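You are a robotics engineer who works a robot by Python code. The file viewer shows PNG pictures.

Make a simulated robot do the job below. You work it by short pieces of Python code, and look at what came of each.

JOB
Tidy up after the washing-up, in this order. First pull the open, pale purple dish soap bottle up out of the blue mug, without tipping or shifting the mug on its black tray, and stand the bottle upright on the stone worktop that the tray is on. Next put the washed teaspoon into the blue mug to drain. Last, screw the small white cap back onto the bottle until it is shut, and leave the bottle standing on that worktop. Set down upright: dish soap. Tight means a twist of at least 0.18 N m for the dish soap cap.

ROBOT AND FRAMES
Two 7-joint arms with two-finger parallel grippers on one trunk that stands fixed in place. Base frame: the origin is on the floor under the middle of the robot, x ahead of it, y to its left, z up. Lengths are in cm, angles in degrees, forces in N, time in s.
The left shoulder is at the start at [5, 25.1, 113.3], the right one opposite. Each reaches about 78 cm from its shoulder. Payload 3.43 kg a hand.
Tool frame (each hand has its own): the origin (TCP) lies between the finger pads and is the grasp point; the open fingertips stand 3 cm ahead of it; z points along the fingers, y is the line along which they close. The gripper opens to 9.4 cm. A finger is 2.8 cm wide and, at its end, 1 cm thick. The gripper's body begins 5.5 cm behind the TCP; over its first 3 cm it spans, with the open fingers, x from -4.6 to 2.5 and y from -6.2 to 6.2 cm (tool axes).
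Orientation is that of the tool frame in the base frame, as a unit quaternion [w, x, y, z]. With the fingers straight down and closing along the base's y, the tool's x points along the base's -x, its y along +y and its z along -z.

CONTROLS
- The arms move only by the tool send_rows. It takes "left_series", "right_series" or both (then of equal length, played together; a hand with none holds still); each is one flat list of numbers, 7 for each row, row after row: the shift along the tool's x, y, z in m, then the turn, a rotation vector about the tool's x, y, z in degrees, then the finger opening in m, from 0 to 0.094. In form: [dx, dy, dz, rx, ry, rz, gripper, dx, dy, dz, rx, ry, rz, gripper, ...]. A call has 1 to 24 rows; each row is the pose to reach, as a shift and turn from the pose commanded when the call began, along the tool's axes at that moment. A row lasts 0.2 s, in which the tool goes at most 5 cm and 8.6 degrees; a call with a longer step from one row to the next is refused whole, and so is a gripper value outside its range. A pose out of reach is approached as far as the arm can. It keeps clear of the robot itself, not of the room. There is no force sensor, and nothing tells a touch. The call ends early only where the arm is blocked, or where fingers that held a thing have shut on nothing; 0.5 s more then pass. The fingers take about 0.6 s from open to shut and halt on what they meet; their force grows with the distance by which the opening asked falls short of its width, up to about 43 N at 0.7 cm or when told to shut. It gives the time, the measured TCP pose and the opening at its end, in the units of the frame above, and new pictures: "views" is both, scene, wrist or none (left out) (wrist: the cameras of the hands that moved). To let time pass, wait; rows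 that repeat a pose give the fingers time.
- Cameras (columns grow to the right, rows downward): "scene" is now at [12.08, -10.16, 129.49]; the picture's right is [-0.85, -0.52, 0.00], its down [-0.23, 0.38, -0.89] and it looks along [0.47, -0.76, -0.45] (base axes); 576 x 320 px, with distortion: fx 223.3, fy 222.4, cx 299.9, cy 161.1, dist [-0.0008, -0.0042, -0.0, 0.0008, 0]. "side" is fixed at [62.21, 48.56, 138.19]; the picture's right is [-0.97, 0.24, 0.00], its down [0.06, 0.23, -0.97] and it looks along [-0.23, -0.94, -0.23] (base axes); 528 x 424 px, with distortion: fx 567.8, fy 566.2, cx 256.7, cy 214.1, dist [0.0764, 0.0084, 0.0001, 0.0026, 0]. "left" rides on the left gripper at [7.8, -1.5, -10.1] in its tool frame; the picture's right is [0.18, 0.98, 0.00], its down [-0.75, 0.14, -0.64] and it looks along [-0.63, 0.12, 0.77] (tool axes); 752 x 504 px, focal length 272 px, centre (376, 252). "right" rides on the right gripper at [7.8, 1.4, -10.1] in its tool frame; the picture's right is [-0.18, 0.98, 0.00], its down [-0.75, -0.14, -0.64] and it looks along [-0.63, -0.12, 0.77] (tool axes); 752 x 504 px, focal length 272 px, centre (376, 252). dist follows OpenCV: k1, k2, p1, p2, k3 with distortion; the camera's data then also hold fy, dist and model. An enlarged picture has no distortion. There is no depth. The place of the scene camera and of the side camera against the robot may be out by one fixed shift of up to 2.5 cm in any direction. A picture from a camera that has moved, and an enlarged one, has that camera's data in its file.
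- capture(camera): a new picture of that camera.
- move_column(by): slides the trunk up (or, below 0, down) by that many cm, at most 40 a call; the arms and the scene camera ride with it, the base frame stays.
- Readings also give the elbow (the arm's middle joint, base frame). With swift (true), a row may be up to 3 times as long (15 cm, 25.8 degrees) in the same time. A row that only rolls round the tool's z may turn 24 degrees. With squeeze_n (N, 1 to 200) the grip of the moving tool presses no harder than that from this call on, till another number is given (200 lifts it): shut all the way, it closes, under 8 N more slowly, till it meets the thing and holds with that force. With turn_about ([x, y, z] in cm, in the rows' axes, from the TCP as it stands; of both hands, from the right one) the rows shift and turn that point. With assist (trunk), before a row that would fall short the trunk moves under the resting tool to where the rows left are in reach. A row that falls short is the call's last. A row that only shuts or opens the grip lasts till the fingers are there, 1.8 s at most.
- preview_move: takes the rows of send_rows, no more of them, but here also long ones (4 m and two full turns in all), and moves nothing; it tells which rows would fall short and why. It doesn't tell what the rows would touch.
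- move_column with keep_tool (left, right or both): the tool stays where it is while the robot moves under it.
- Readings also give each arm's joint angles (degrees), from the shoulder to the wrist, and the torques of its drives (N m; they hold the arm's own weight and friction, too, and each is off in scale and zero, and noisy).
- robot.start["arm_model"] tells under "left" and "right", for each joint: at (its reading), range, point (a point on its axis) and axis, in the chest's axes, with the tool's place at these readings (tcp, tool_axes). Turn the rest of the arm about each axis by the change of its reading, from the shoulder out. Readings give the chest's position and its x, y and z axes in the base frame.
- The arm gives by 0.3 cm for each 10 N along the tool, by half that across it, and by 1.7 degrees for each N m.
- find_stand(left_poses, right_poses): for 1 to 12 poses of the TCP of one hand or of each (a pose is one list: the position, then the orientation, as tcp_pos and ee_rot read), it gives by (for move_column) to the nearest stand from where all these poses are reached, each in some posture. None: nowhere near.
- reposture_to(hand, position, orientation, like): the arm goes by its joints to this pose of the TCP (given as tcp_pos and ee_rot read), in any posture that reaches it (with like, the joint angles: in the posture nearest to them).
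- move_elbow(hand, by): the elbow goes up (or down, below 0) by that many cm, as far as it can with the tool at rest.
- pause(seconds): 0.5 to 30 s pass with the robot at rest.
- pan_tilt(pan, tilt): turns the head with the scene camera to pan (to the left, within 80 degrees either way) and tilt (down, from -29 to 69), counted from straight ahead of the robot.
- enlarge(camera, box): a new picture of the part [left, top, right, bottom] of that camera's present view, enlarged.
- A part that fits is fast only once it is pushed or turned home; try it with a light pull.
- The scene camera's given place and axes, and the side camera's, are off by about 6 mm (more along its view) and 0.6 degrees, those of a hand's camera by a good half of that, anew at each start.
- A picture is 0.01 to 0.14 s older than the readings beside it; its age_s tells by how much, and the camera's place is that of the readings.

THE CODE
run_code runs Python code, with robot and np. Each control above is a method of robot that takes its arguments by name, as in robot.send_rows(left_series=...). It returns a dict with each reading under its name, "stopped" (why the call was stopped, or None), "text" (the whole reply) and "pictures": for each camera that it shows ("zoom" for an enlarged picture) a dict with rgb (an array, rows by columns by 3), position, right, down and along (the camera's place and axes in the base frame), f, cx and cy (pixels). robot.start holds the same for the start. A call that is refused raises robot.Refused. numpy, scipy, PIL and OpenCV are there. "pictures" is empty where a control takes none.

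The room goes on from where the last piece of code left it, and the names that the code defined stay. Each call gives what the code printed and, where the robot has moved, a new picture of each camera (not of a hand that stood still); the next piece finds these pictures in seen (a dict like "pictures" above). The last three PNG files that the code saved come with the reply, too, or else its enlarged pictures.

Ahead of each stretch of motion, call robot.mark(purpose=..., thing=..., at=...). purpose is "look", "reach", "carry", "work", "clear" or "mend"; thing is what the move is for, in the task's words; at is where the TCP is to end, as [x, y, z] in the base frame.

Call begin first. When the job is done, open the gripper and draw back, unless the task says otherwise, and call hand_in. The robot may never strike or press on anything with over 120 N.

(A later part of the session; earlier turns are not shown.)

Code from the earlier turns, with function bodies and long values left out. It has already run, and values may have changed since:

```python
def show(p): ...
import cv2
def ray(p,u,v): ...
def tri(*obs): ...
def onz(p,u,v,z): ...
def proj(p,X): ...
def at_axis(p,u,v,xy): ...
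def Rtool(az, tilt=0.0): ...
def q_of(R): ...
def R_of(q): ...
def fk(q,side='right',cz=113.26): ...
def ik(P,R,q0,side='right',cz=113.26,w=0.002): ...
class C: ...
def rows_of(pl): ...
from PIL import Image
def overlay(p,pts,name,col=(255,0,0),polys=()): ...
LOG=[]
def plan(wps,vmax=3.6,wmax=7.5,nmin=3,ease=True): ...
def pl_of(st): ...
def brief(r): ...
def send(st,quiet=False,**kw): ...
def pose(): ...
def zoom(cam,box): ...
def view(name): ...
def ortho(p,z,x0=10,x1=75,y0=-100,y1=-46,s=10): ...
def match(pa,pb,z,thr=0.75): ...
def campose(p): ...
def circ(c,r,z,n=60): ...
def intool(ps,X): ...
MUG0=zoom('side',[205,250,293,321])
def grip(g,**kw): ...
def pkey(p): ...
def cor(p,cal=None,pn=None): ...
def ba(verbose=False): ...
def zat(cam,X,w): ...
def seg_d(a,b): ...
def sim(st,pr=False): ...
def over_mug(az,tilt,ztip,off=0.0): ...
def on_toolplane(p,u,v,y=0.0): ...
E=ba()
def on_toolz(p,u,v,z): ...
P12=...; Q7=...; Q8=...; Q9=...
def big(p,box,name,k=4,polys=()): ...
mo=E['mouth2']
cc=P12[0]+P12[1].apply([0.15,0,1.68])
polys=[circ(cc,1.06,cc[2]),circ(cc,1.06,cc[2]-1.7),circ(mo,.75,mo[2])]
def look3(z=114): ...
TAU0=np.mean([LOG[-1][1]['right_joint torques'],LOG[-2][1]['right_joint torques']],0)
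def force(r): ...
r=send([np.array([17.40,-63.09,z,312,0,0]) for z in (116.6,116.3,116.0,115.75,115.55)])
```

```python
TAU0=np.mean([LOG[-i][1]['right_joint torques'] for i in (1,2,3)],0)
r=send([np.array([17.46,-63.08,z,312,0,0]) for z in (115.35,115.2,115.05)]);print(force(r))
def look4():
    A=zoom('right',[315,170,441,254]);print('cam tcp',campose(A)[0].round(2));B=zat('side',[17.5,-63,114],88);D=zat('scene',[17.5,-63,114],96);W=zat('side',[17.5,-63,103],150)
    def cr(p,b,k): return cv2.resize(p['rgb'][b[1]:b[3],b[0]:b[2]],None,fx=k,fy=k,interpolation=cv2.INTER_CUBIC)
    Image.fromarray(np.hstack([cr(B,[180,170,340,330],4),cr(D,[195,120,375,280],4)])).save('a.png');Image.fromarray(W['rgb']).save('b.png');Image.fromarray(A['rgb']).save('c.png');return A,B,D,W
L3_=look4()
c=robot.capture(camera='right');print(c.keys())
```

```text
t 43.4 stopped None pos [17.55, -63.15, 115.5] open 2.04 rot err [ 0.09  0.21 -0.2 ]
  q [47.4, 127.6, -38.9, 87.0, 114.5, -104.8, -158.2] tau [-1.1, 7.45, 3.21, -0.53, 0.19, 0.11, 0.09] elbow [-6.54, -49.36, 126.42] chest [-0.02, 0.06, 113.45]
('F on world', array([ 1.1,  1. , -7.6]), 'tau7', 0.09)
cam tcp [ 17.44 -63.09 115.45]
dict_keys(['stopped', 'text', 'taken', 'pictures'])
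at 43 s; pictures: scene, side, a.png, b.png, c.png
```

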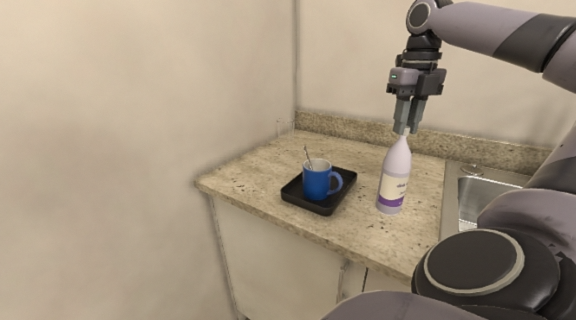

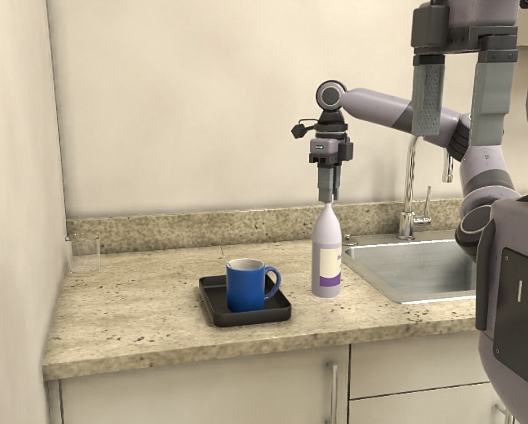

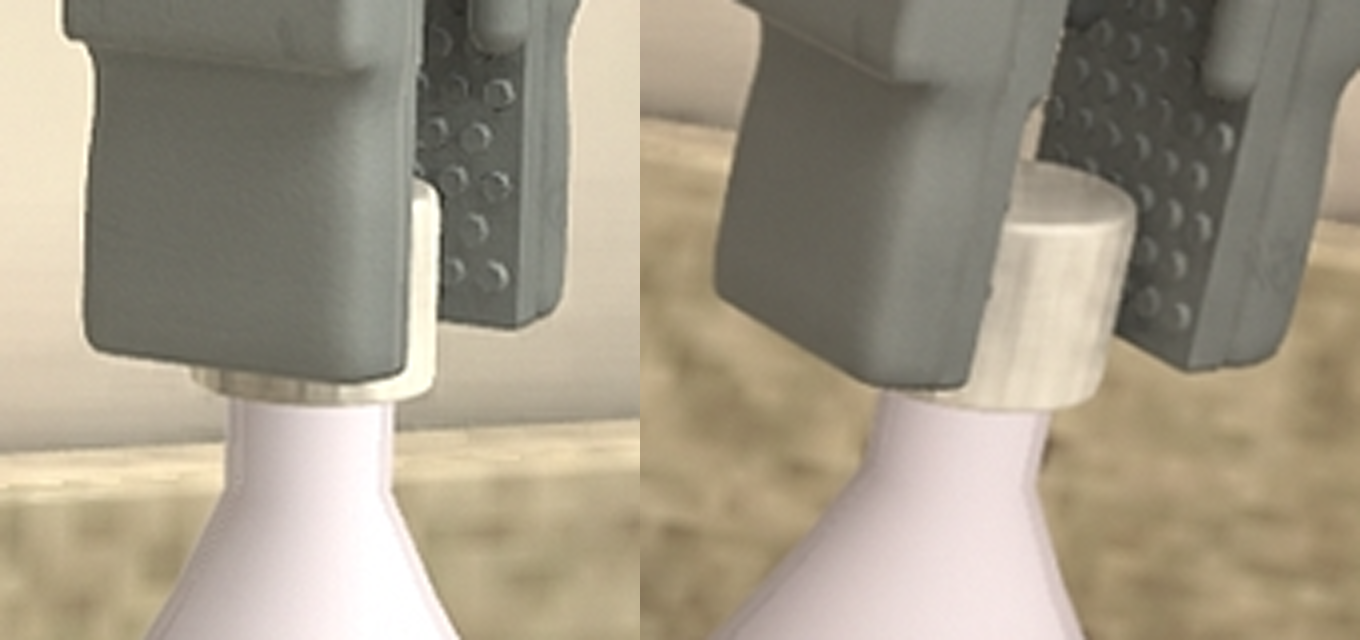

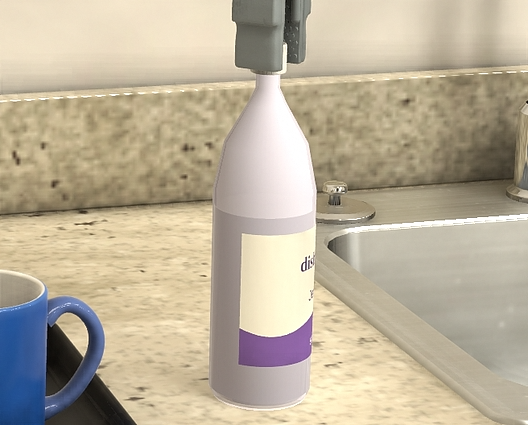

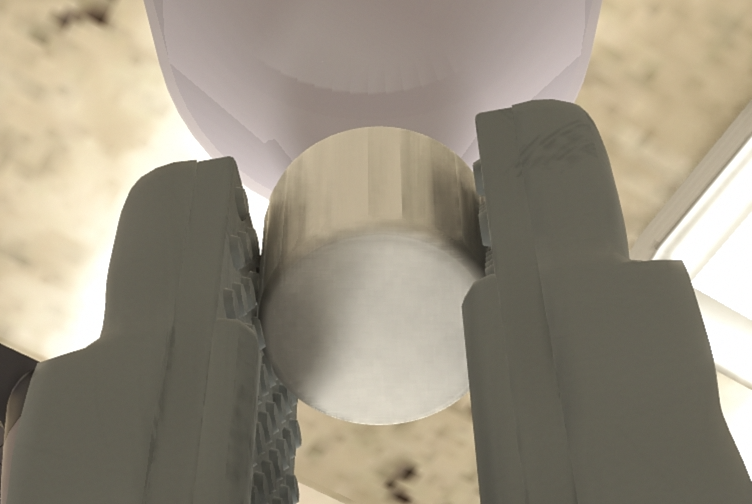

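```python
ECC=0.06
CEN=C.s[:2]+ECC*np.array([np.cos(np.radians(312)),np.sin(np.radians(312))])
def turn(to,z,step=8.3):
    n=int(np.ceil(abs(C.s[3]-to)/step));st=[]
    for a,zz in zip(np.linspace(C.s[3],to,n+1)[1:],np.linspace(C.s[2],z,n+1)[1:]):
        st.append(np.r_[CEN-ECC*np.array([np.cos(np.radians(a)),np.sin(np.radians(a))]),zz,a,0,0])
    r=send(st);print(force(r));return r
robot.mark(purpose='work',thing='screw the small white cap onto the bottle',at=[17.5,-63.1,115.0])
r=turn(132,114.9)
L4_=look4()
```

```text
t 48.2 stopped None pos [17.58, -63.32, 115.26] open 2.04 rot err [ 0.27 -0.24  0.01]
  q [35.7, 136.2, -43.0, 87.0, 125.4, -94.2, 16.1] tau [-1.84, 7.2, 3.15, -1.07, 0.42, -0.24, 0.08] elbow [-6.03, -46.61, 130.8] chest [-0.05, 0.0, 113.31]
('F on world', array([ 0. ,  2.3, -7.1]), 'tau7', 0.08)
cam tcp [ 17.72 -63.33 115.18]
at 48 s; pictures: scene, right, side, a.png, b.png, c.png
```

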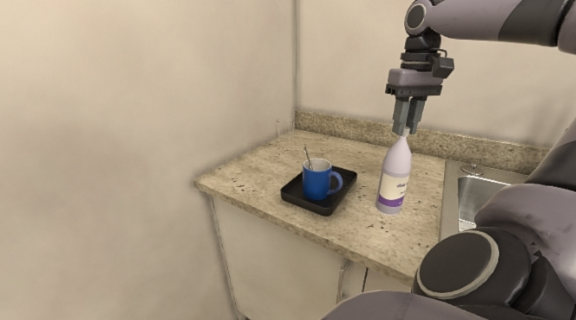

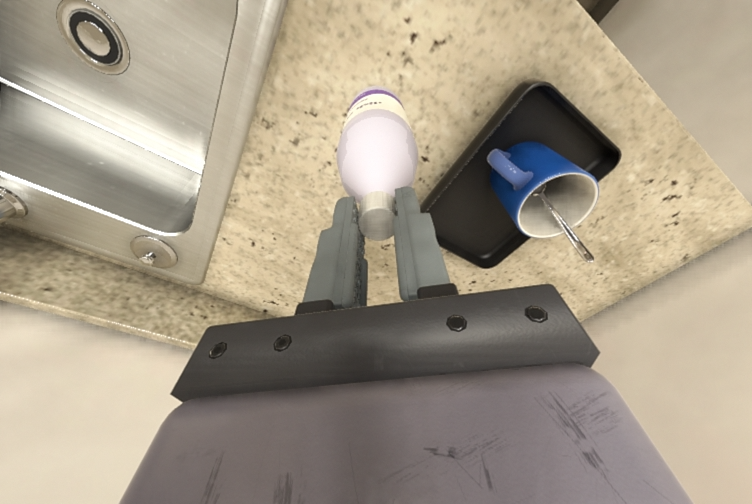

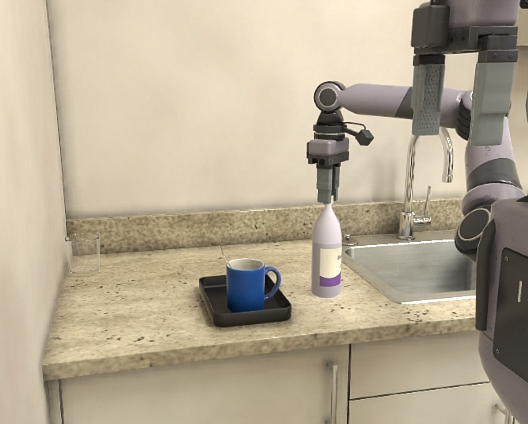

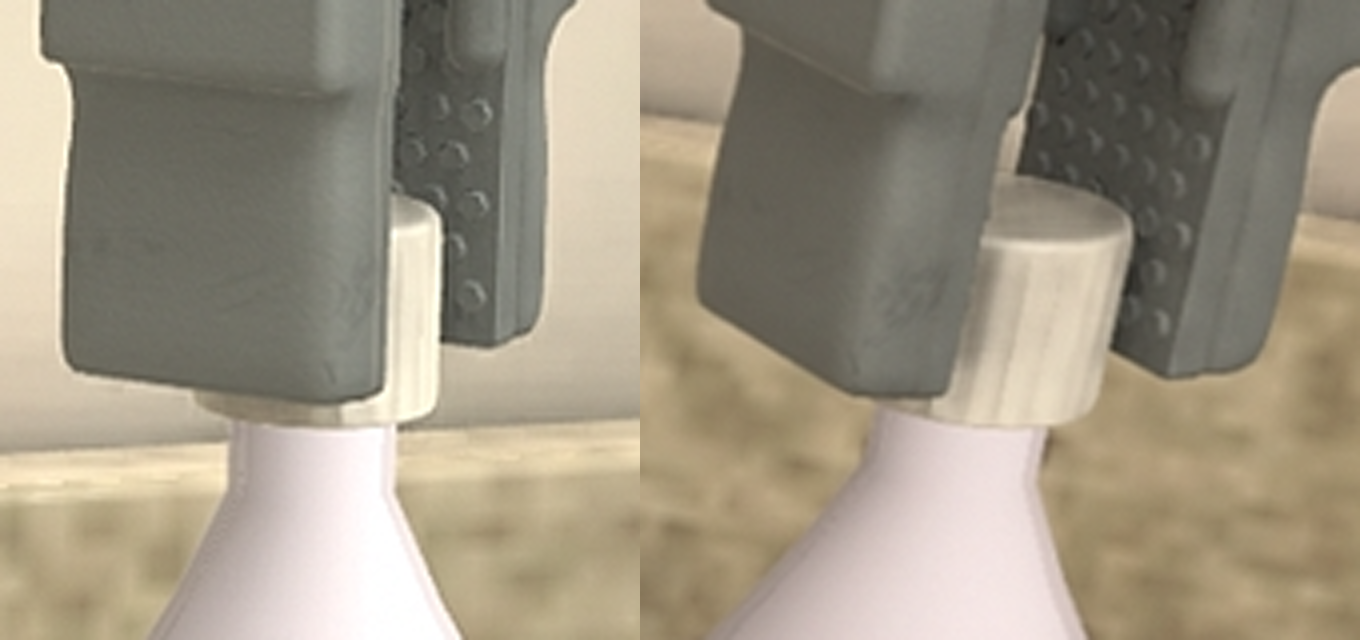

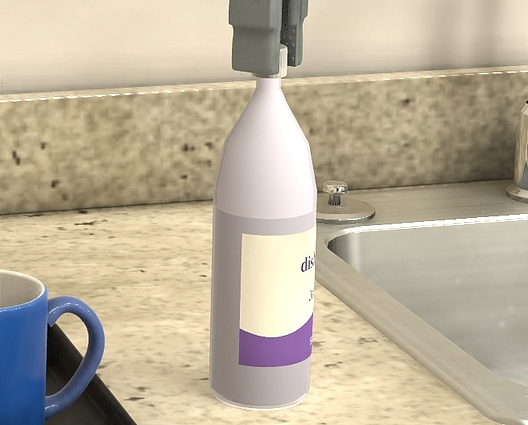

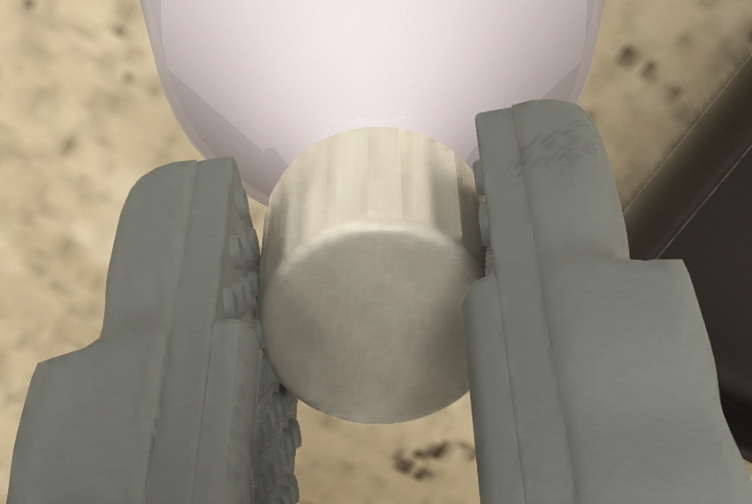

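```python
ECC=0.12;CEN=np.array([17.51,-63.16])
r=turn(37,114.5)
L5_=look4()
```

```text
t 50.9 stopped None pos [17.39, -63.21, 115.15] open 2.04 rot err [-0.25 -0.33 -0.34]
  q [36.1, 136.4, -43.5, 87.4, 125.4, -94.0, 110.7] tau [-2.6, 6.16, 1.66, -0.69, 0.08, 0.32, 0.2] elbow [-5.87, -46.52, 130.97] chest [-0.1, 0.08, 113.31]
('F on world', array([  1.3,  -0.8, -12.1]), 'tau7', 0.2)
cam tcp [ 17.32 -63.31 115.2 ]
at 51 s; pictures: scene, right, side, a.png, b.png, c.png
```

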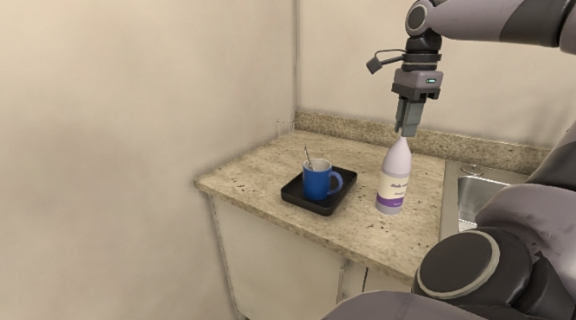

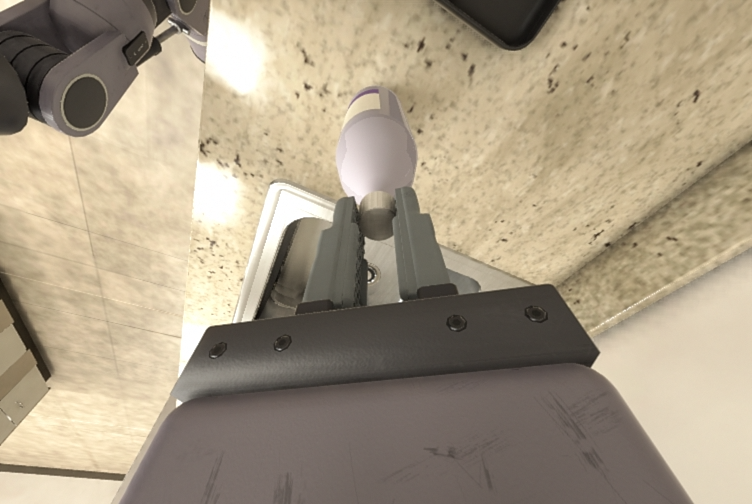

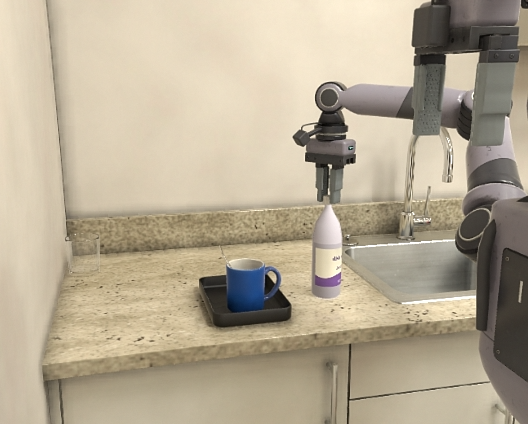

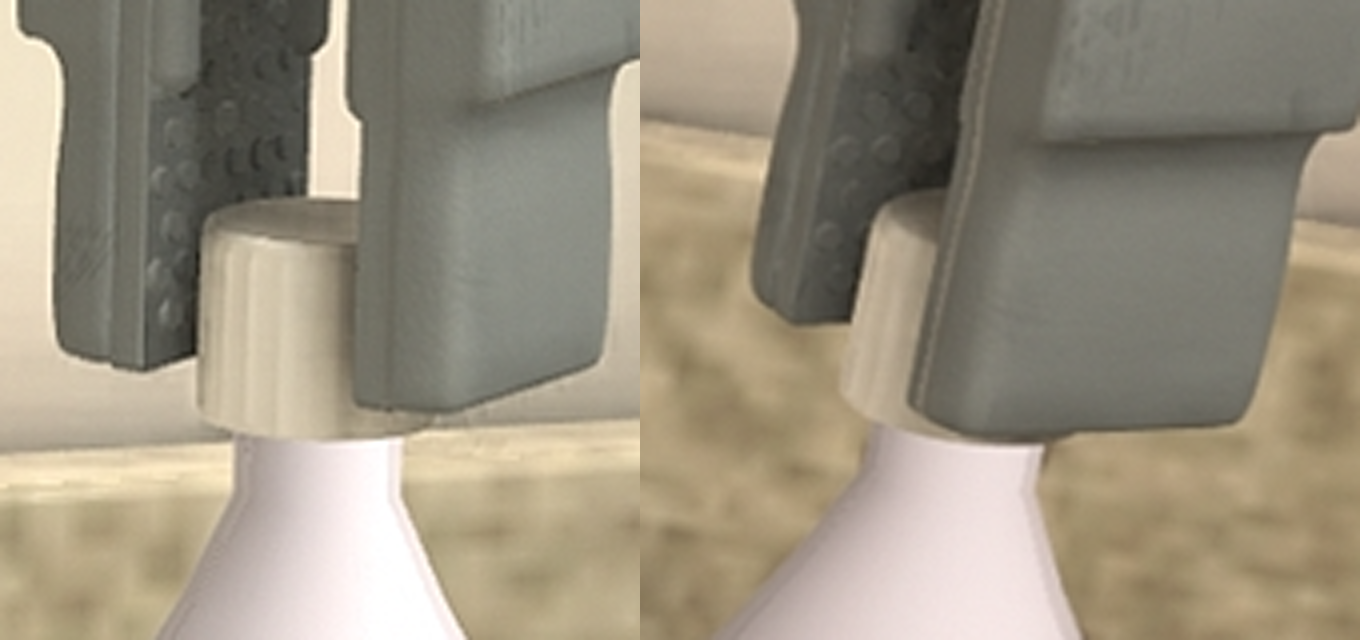

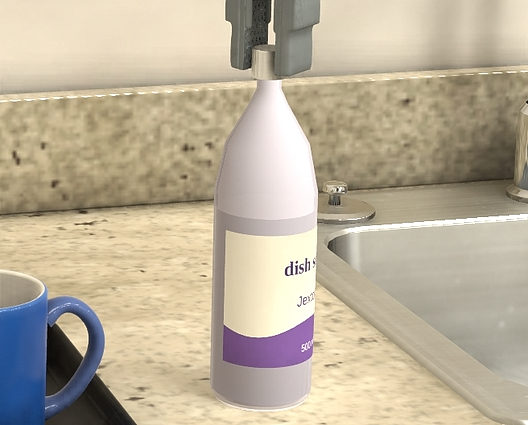

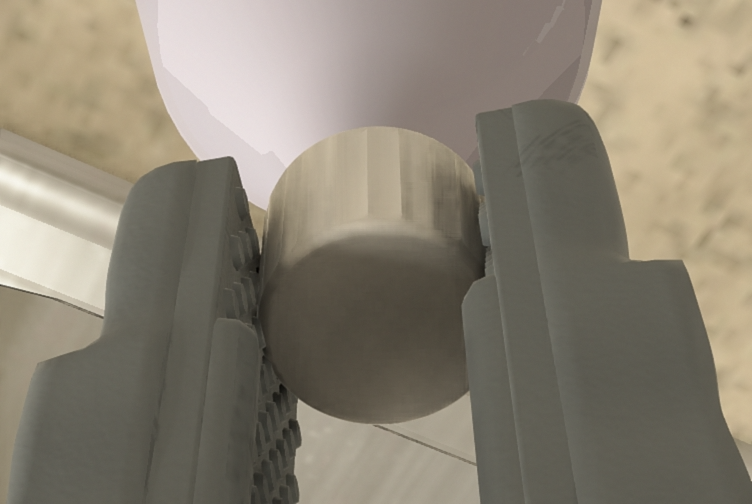

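```python
print('tau7 free',np.round(np.mean([l[1]['right_joint torques'][6] for l in LOG[:-3]]),3),np.round(np.std([l[1]['right_joint torques'][6] for l in LOG[:-3]]),3))
CEN=np.array([17.54,-63.14])
st=[np.r_[CEN-ECC*np.array([np.cos(np.radians(a)),np.sin(np.radians(a))]),z,a,0,0] for a,z in((36.5,114.25),(35.5,114.0),(33,113.8),(29,113.7),(24,113.7),(19,113.7),(15,113.7))]
r=send(st);print(force(r))
L6_=look4()
```

```text
tau7 free 0.028 0.027
t 52.6 stopped None pos [17.4, -62.92, 115.1] open 2.04 rot err [-0.71  0.14 -0.51]
  q [35.9, 136.9, -43.9, 87.9, 125.9, -93.1, 132.3] tau [-4.37, 1.76, -2.05, 1.98, 0.12, 0.4, 0.33] elbow [-6.06, -46.92, 130.91] chest [-0.1, 0.22, 113.3]
('F on world', array([  1.8,  -1. , -26.8]), 'tau7', 0.33)
cam tcp [ 17.41 -62.92 115.16]
at 53 s; pictures: scene, right, side, a.png, b.png, c.png
```

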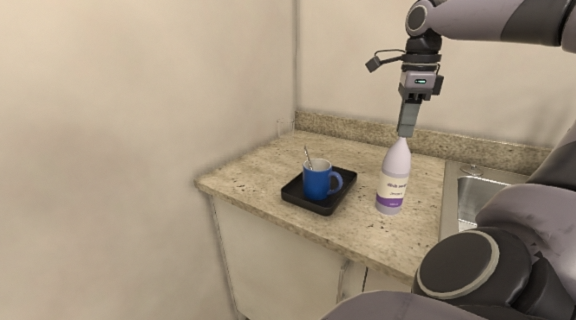

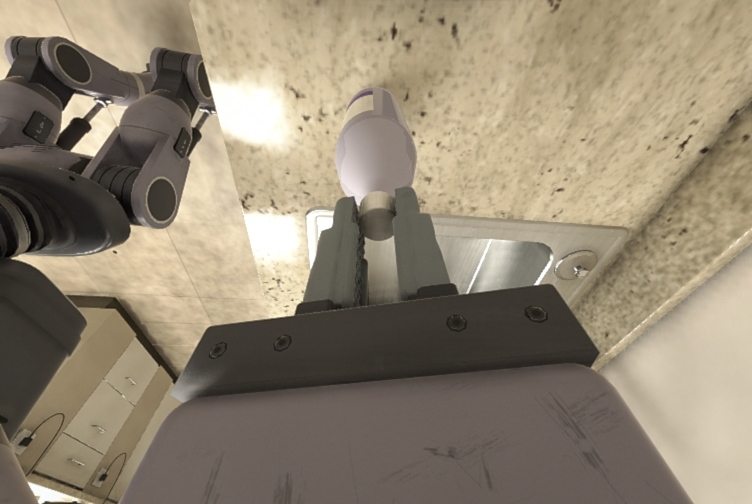

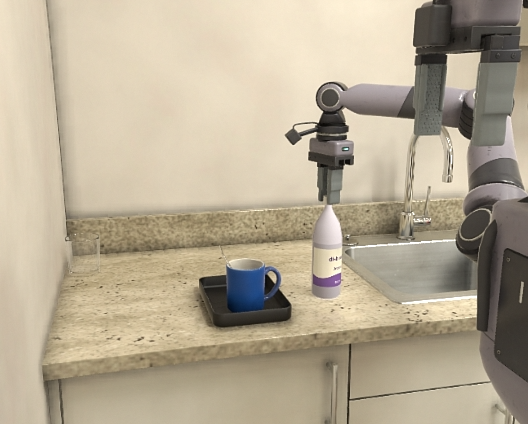

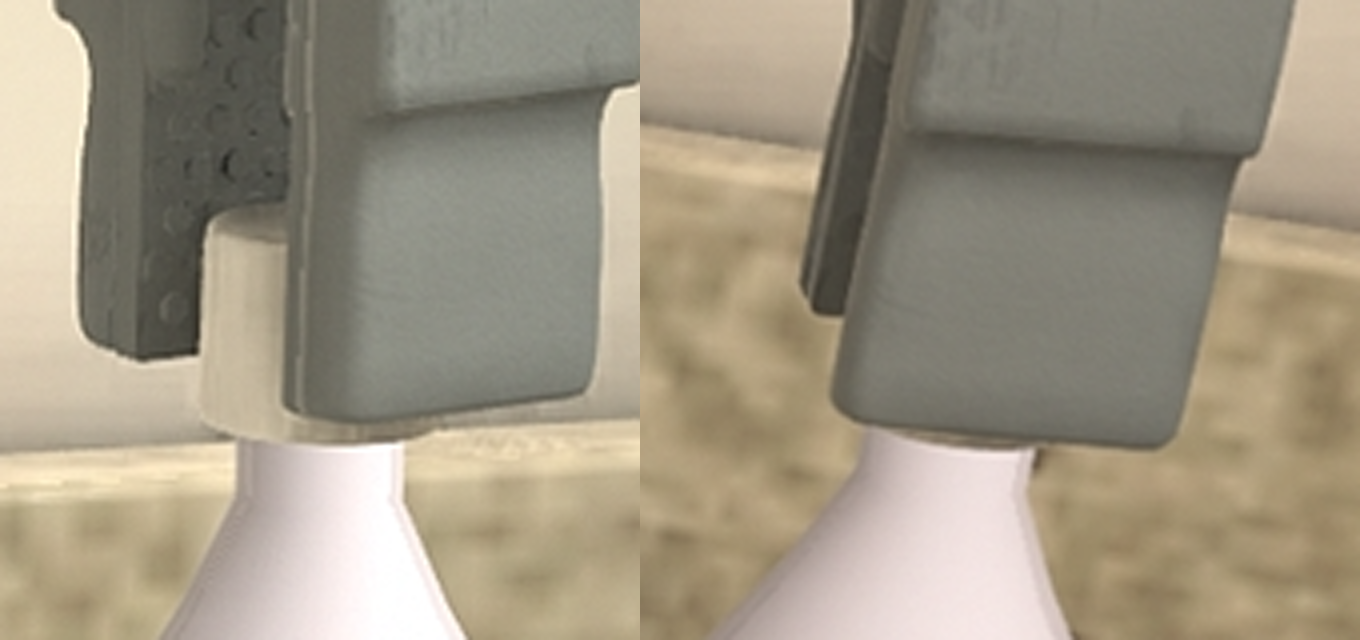

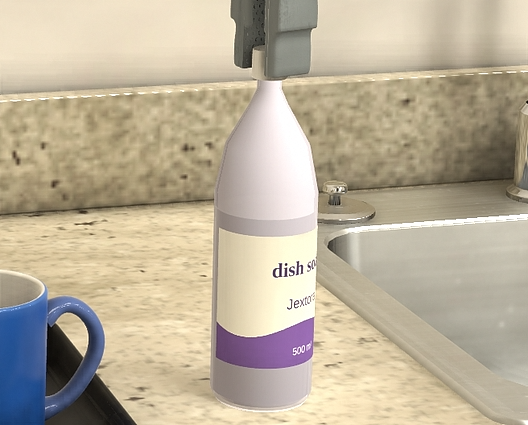

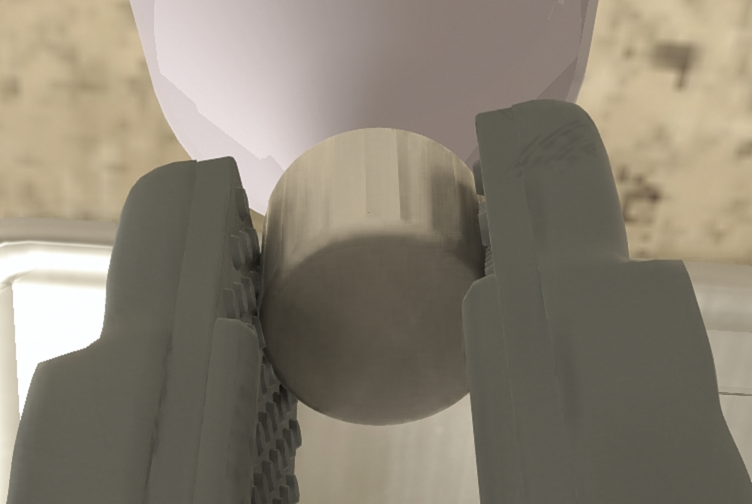

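```python
R0=zoom('right',[315,75,441,159])
robot.mark(purpose='clear',thing='small white cap and dish soap bottle',at=[21,-54,124])
x,y=C.s[:2]
r=send([np.array([x,y,z,15,0,0]) for z in (114.1,114.6,115.0)]);print(force(r))
R1=zoom('right',[315,75,441,159])
r=grip(5.0)
R2=zoom('right',[315,75,441,159])
Image.fromarray(np.hstack([p['rgb'][:,130:620] for p in (R0,R1,R2)])).save('a.png')
W=zat('side',[17.5,-63,103],150);Image.fromarray(W['rgb']).save('b.png')
B=zat('side',[17.5,-63,114],88);big(B,[180,170,340,330],'c.png',4)
```

```text
t 53.6 stopped None pos [17.46, -63.14, 115.26] open 2.04 rot err [ 0.    0.   -0.17]
  q [35.4, 136.8, -43.5, 87.2, 126.3, -93.9, 132.4] tau [-1.37, 9.54, 4.27, -2.42, -0.33, 0.32, 0.06] elbow [-5.64, -46.65, 131.5] chest [-0.07, 0.06, 113.41]
('F on world', array([ 0.4, -2.4, -1.7]), 'tau7', 0.06)
t 54.3 stopped None pos [17.56, -63.31, 114.92] open 5.03 rot err [-0.1  -0.13 -0.17]
  q [35.4, 136.7, -43.6, 87.3, 126.1, -93.6, 132.5] tau [-0.1, 10.47, 4.79, -2.46, -0.05, 0.09, 0.06] elbow [-5.61, -46.47, 131.0] chest [-0.06, 0.02, 113.42]
at 54 s; pictures: scene, right, side, a.png, b.png, c.png
```

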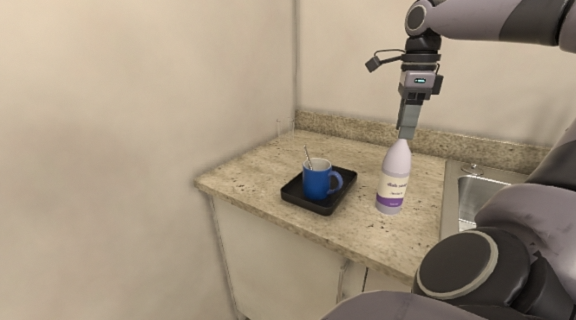

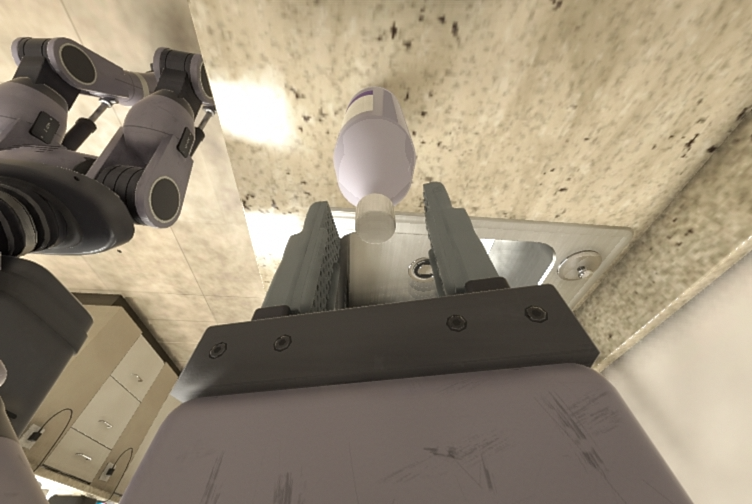

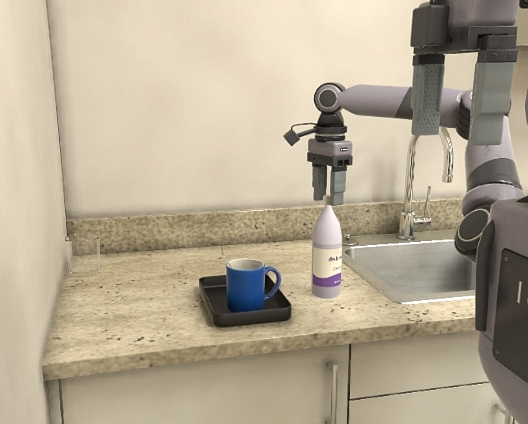

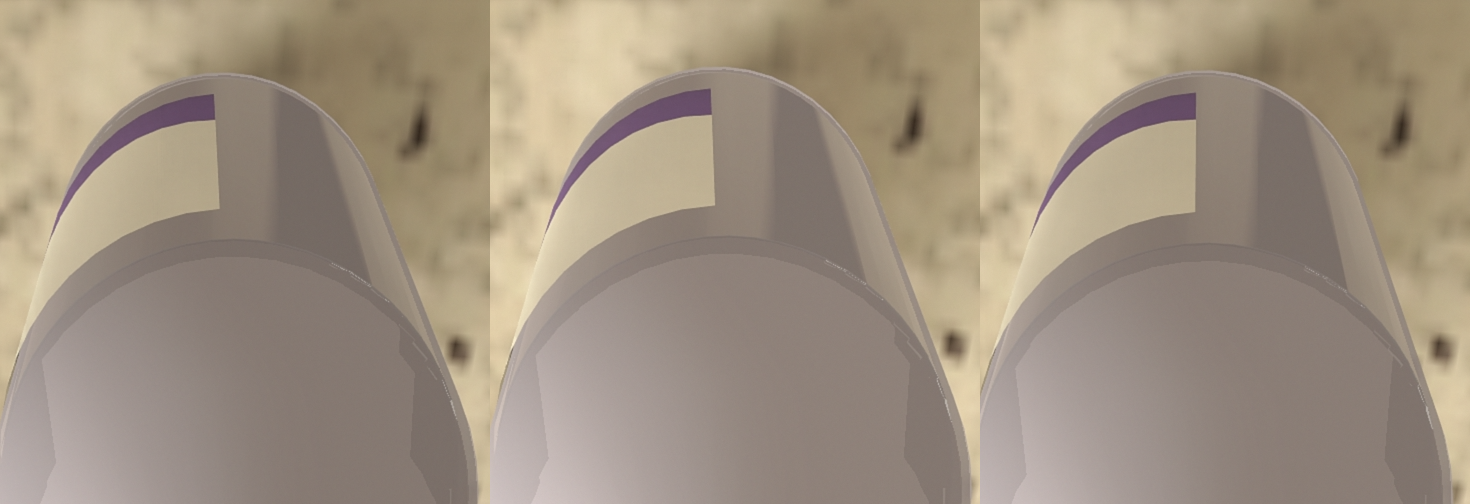

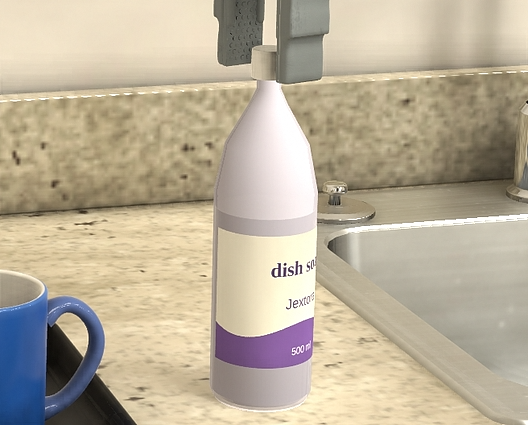

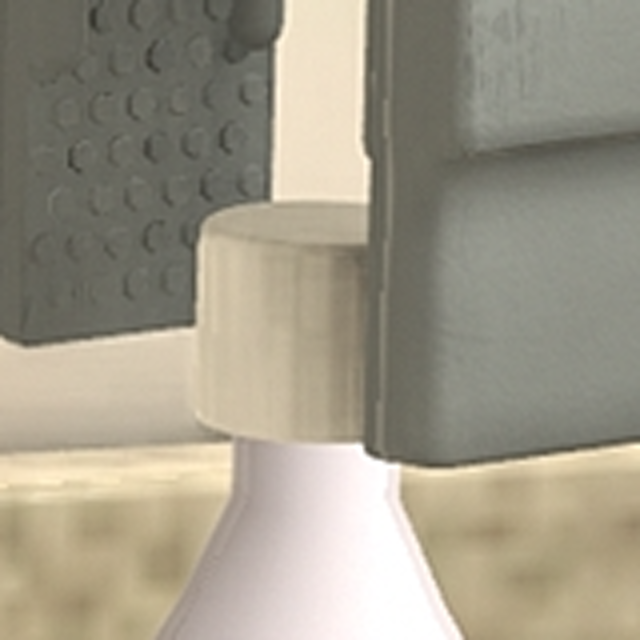

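```python
st=plan([[x+.2,y+.4,119.3,15,0,7.5],[23,-50,123,15,0,9.4]])
pv=robot.preview_move(right_series=rows_of(pl_of(st)))['text'];print(pv,sim(st))
if 'every row' in pv:
    robot.mark(purpose='clear',thing='dish soap bottle',at=[23,-50,123])
    r=send(st)
F1=zoom('side',[170,180,370,340])
M1=zoom('side',[205,250,293,321])
Image.fromarray(F1['rgb']).save('a.png');Image.fromarray(np.hstack([MUG0['rgb'],M1['rgb']])).save('b.png')
Image.fromarray(zoom('scene',[240,110,450,230])['rgb']).save('c.png')
```

```text
every row is in reach (array([21.7,  2.9, 15.2]), array([ 26., 147., -21.,  96., 142., -99., 151.]))
t 56.3 stopped None pos [22.93, -50.01, 122.89] open 9.15 rot err [-0.2  -0.26 -0.17]
  q [29.0, 139.9, -16.1, 96.4, 135.8, -103.6, 156.6] tau [0.98, 8.55, 3.99, -3.58, 0.03, 0.0, 0.0] elbow [-4.03, -44.73, 133.81] chest [-0.06, 0.01, 113.39]
at 56 s; pictures: scene, right, side, a.png, b.png, c.png
```

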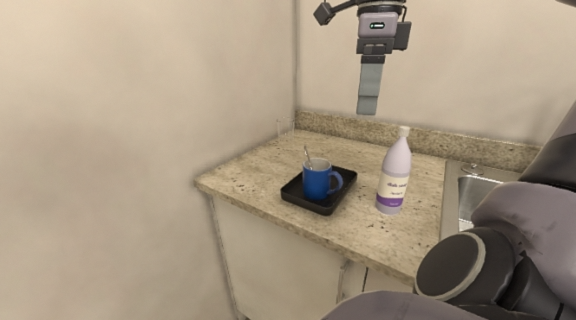

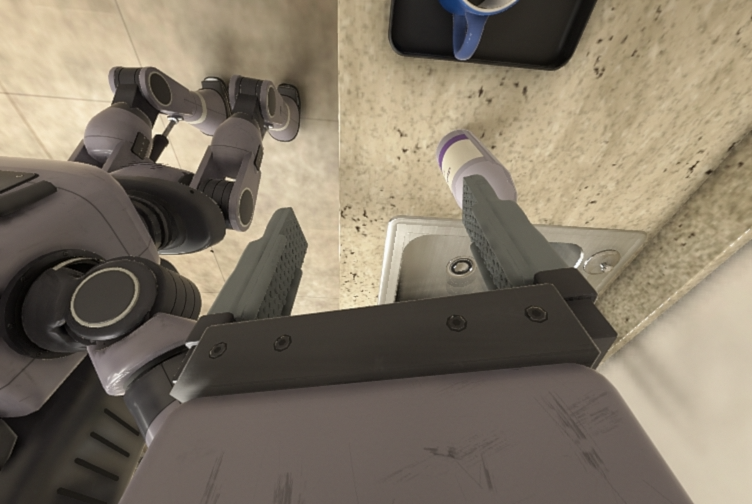

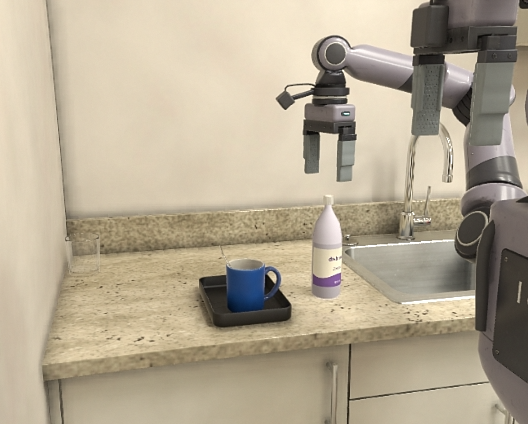

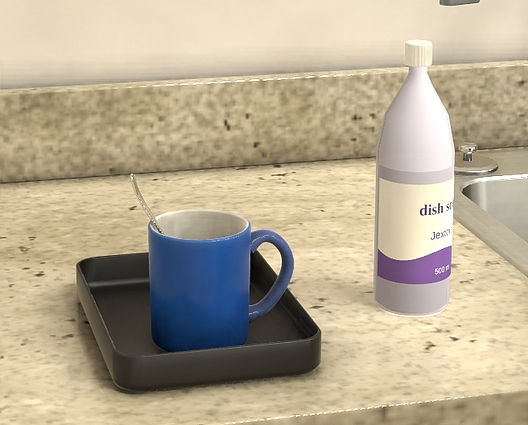

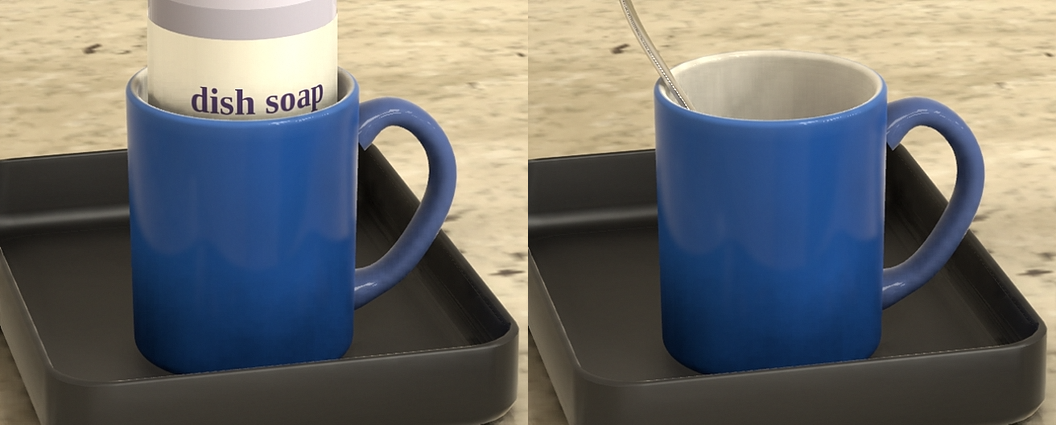

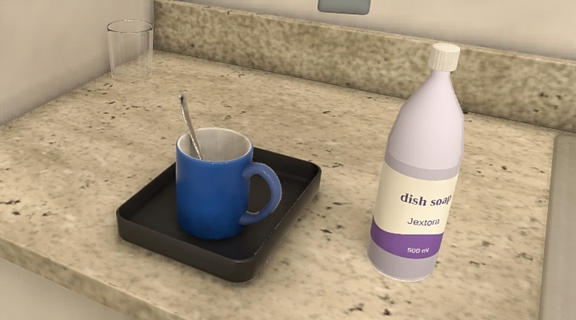

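Request:
hand_in()

```text
Handed in.
```

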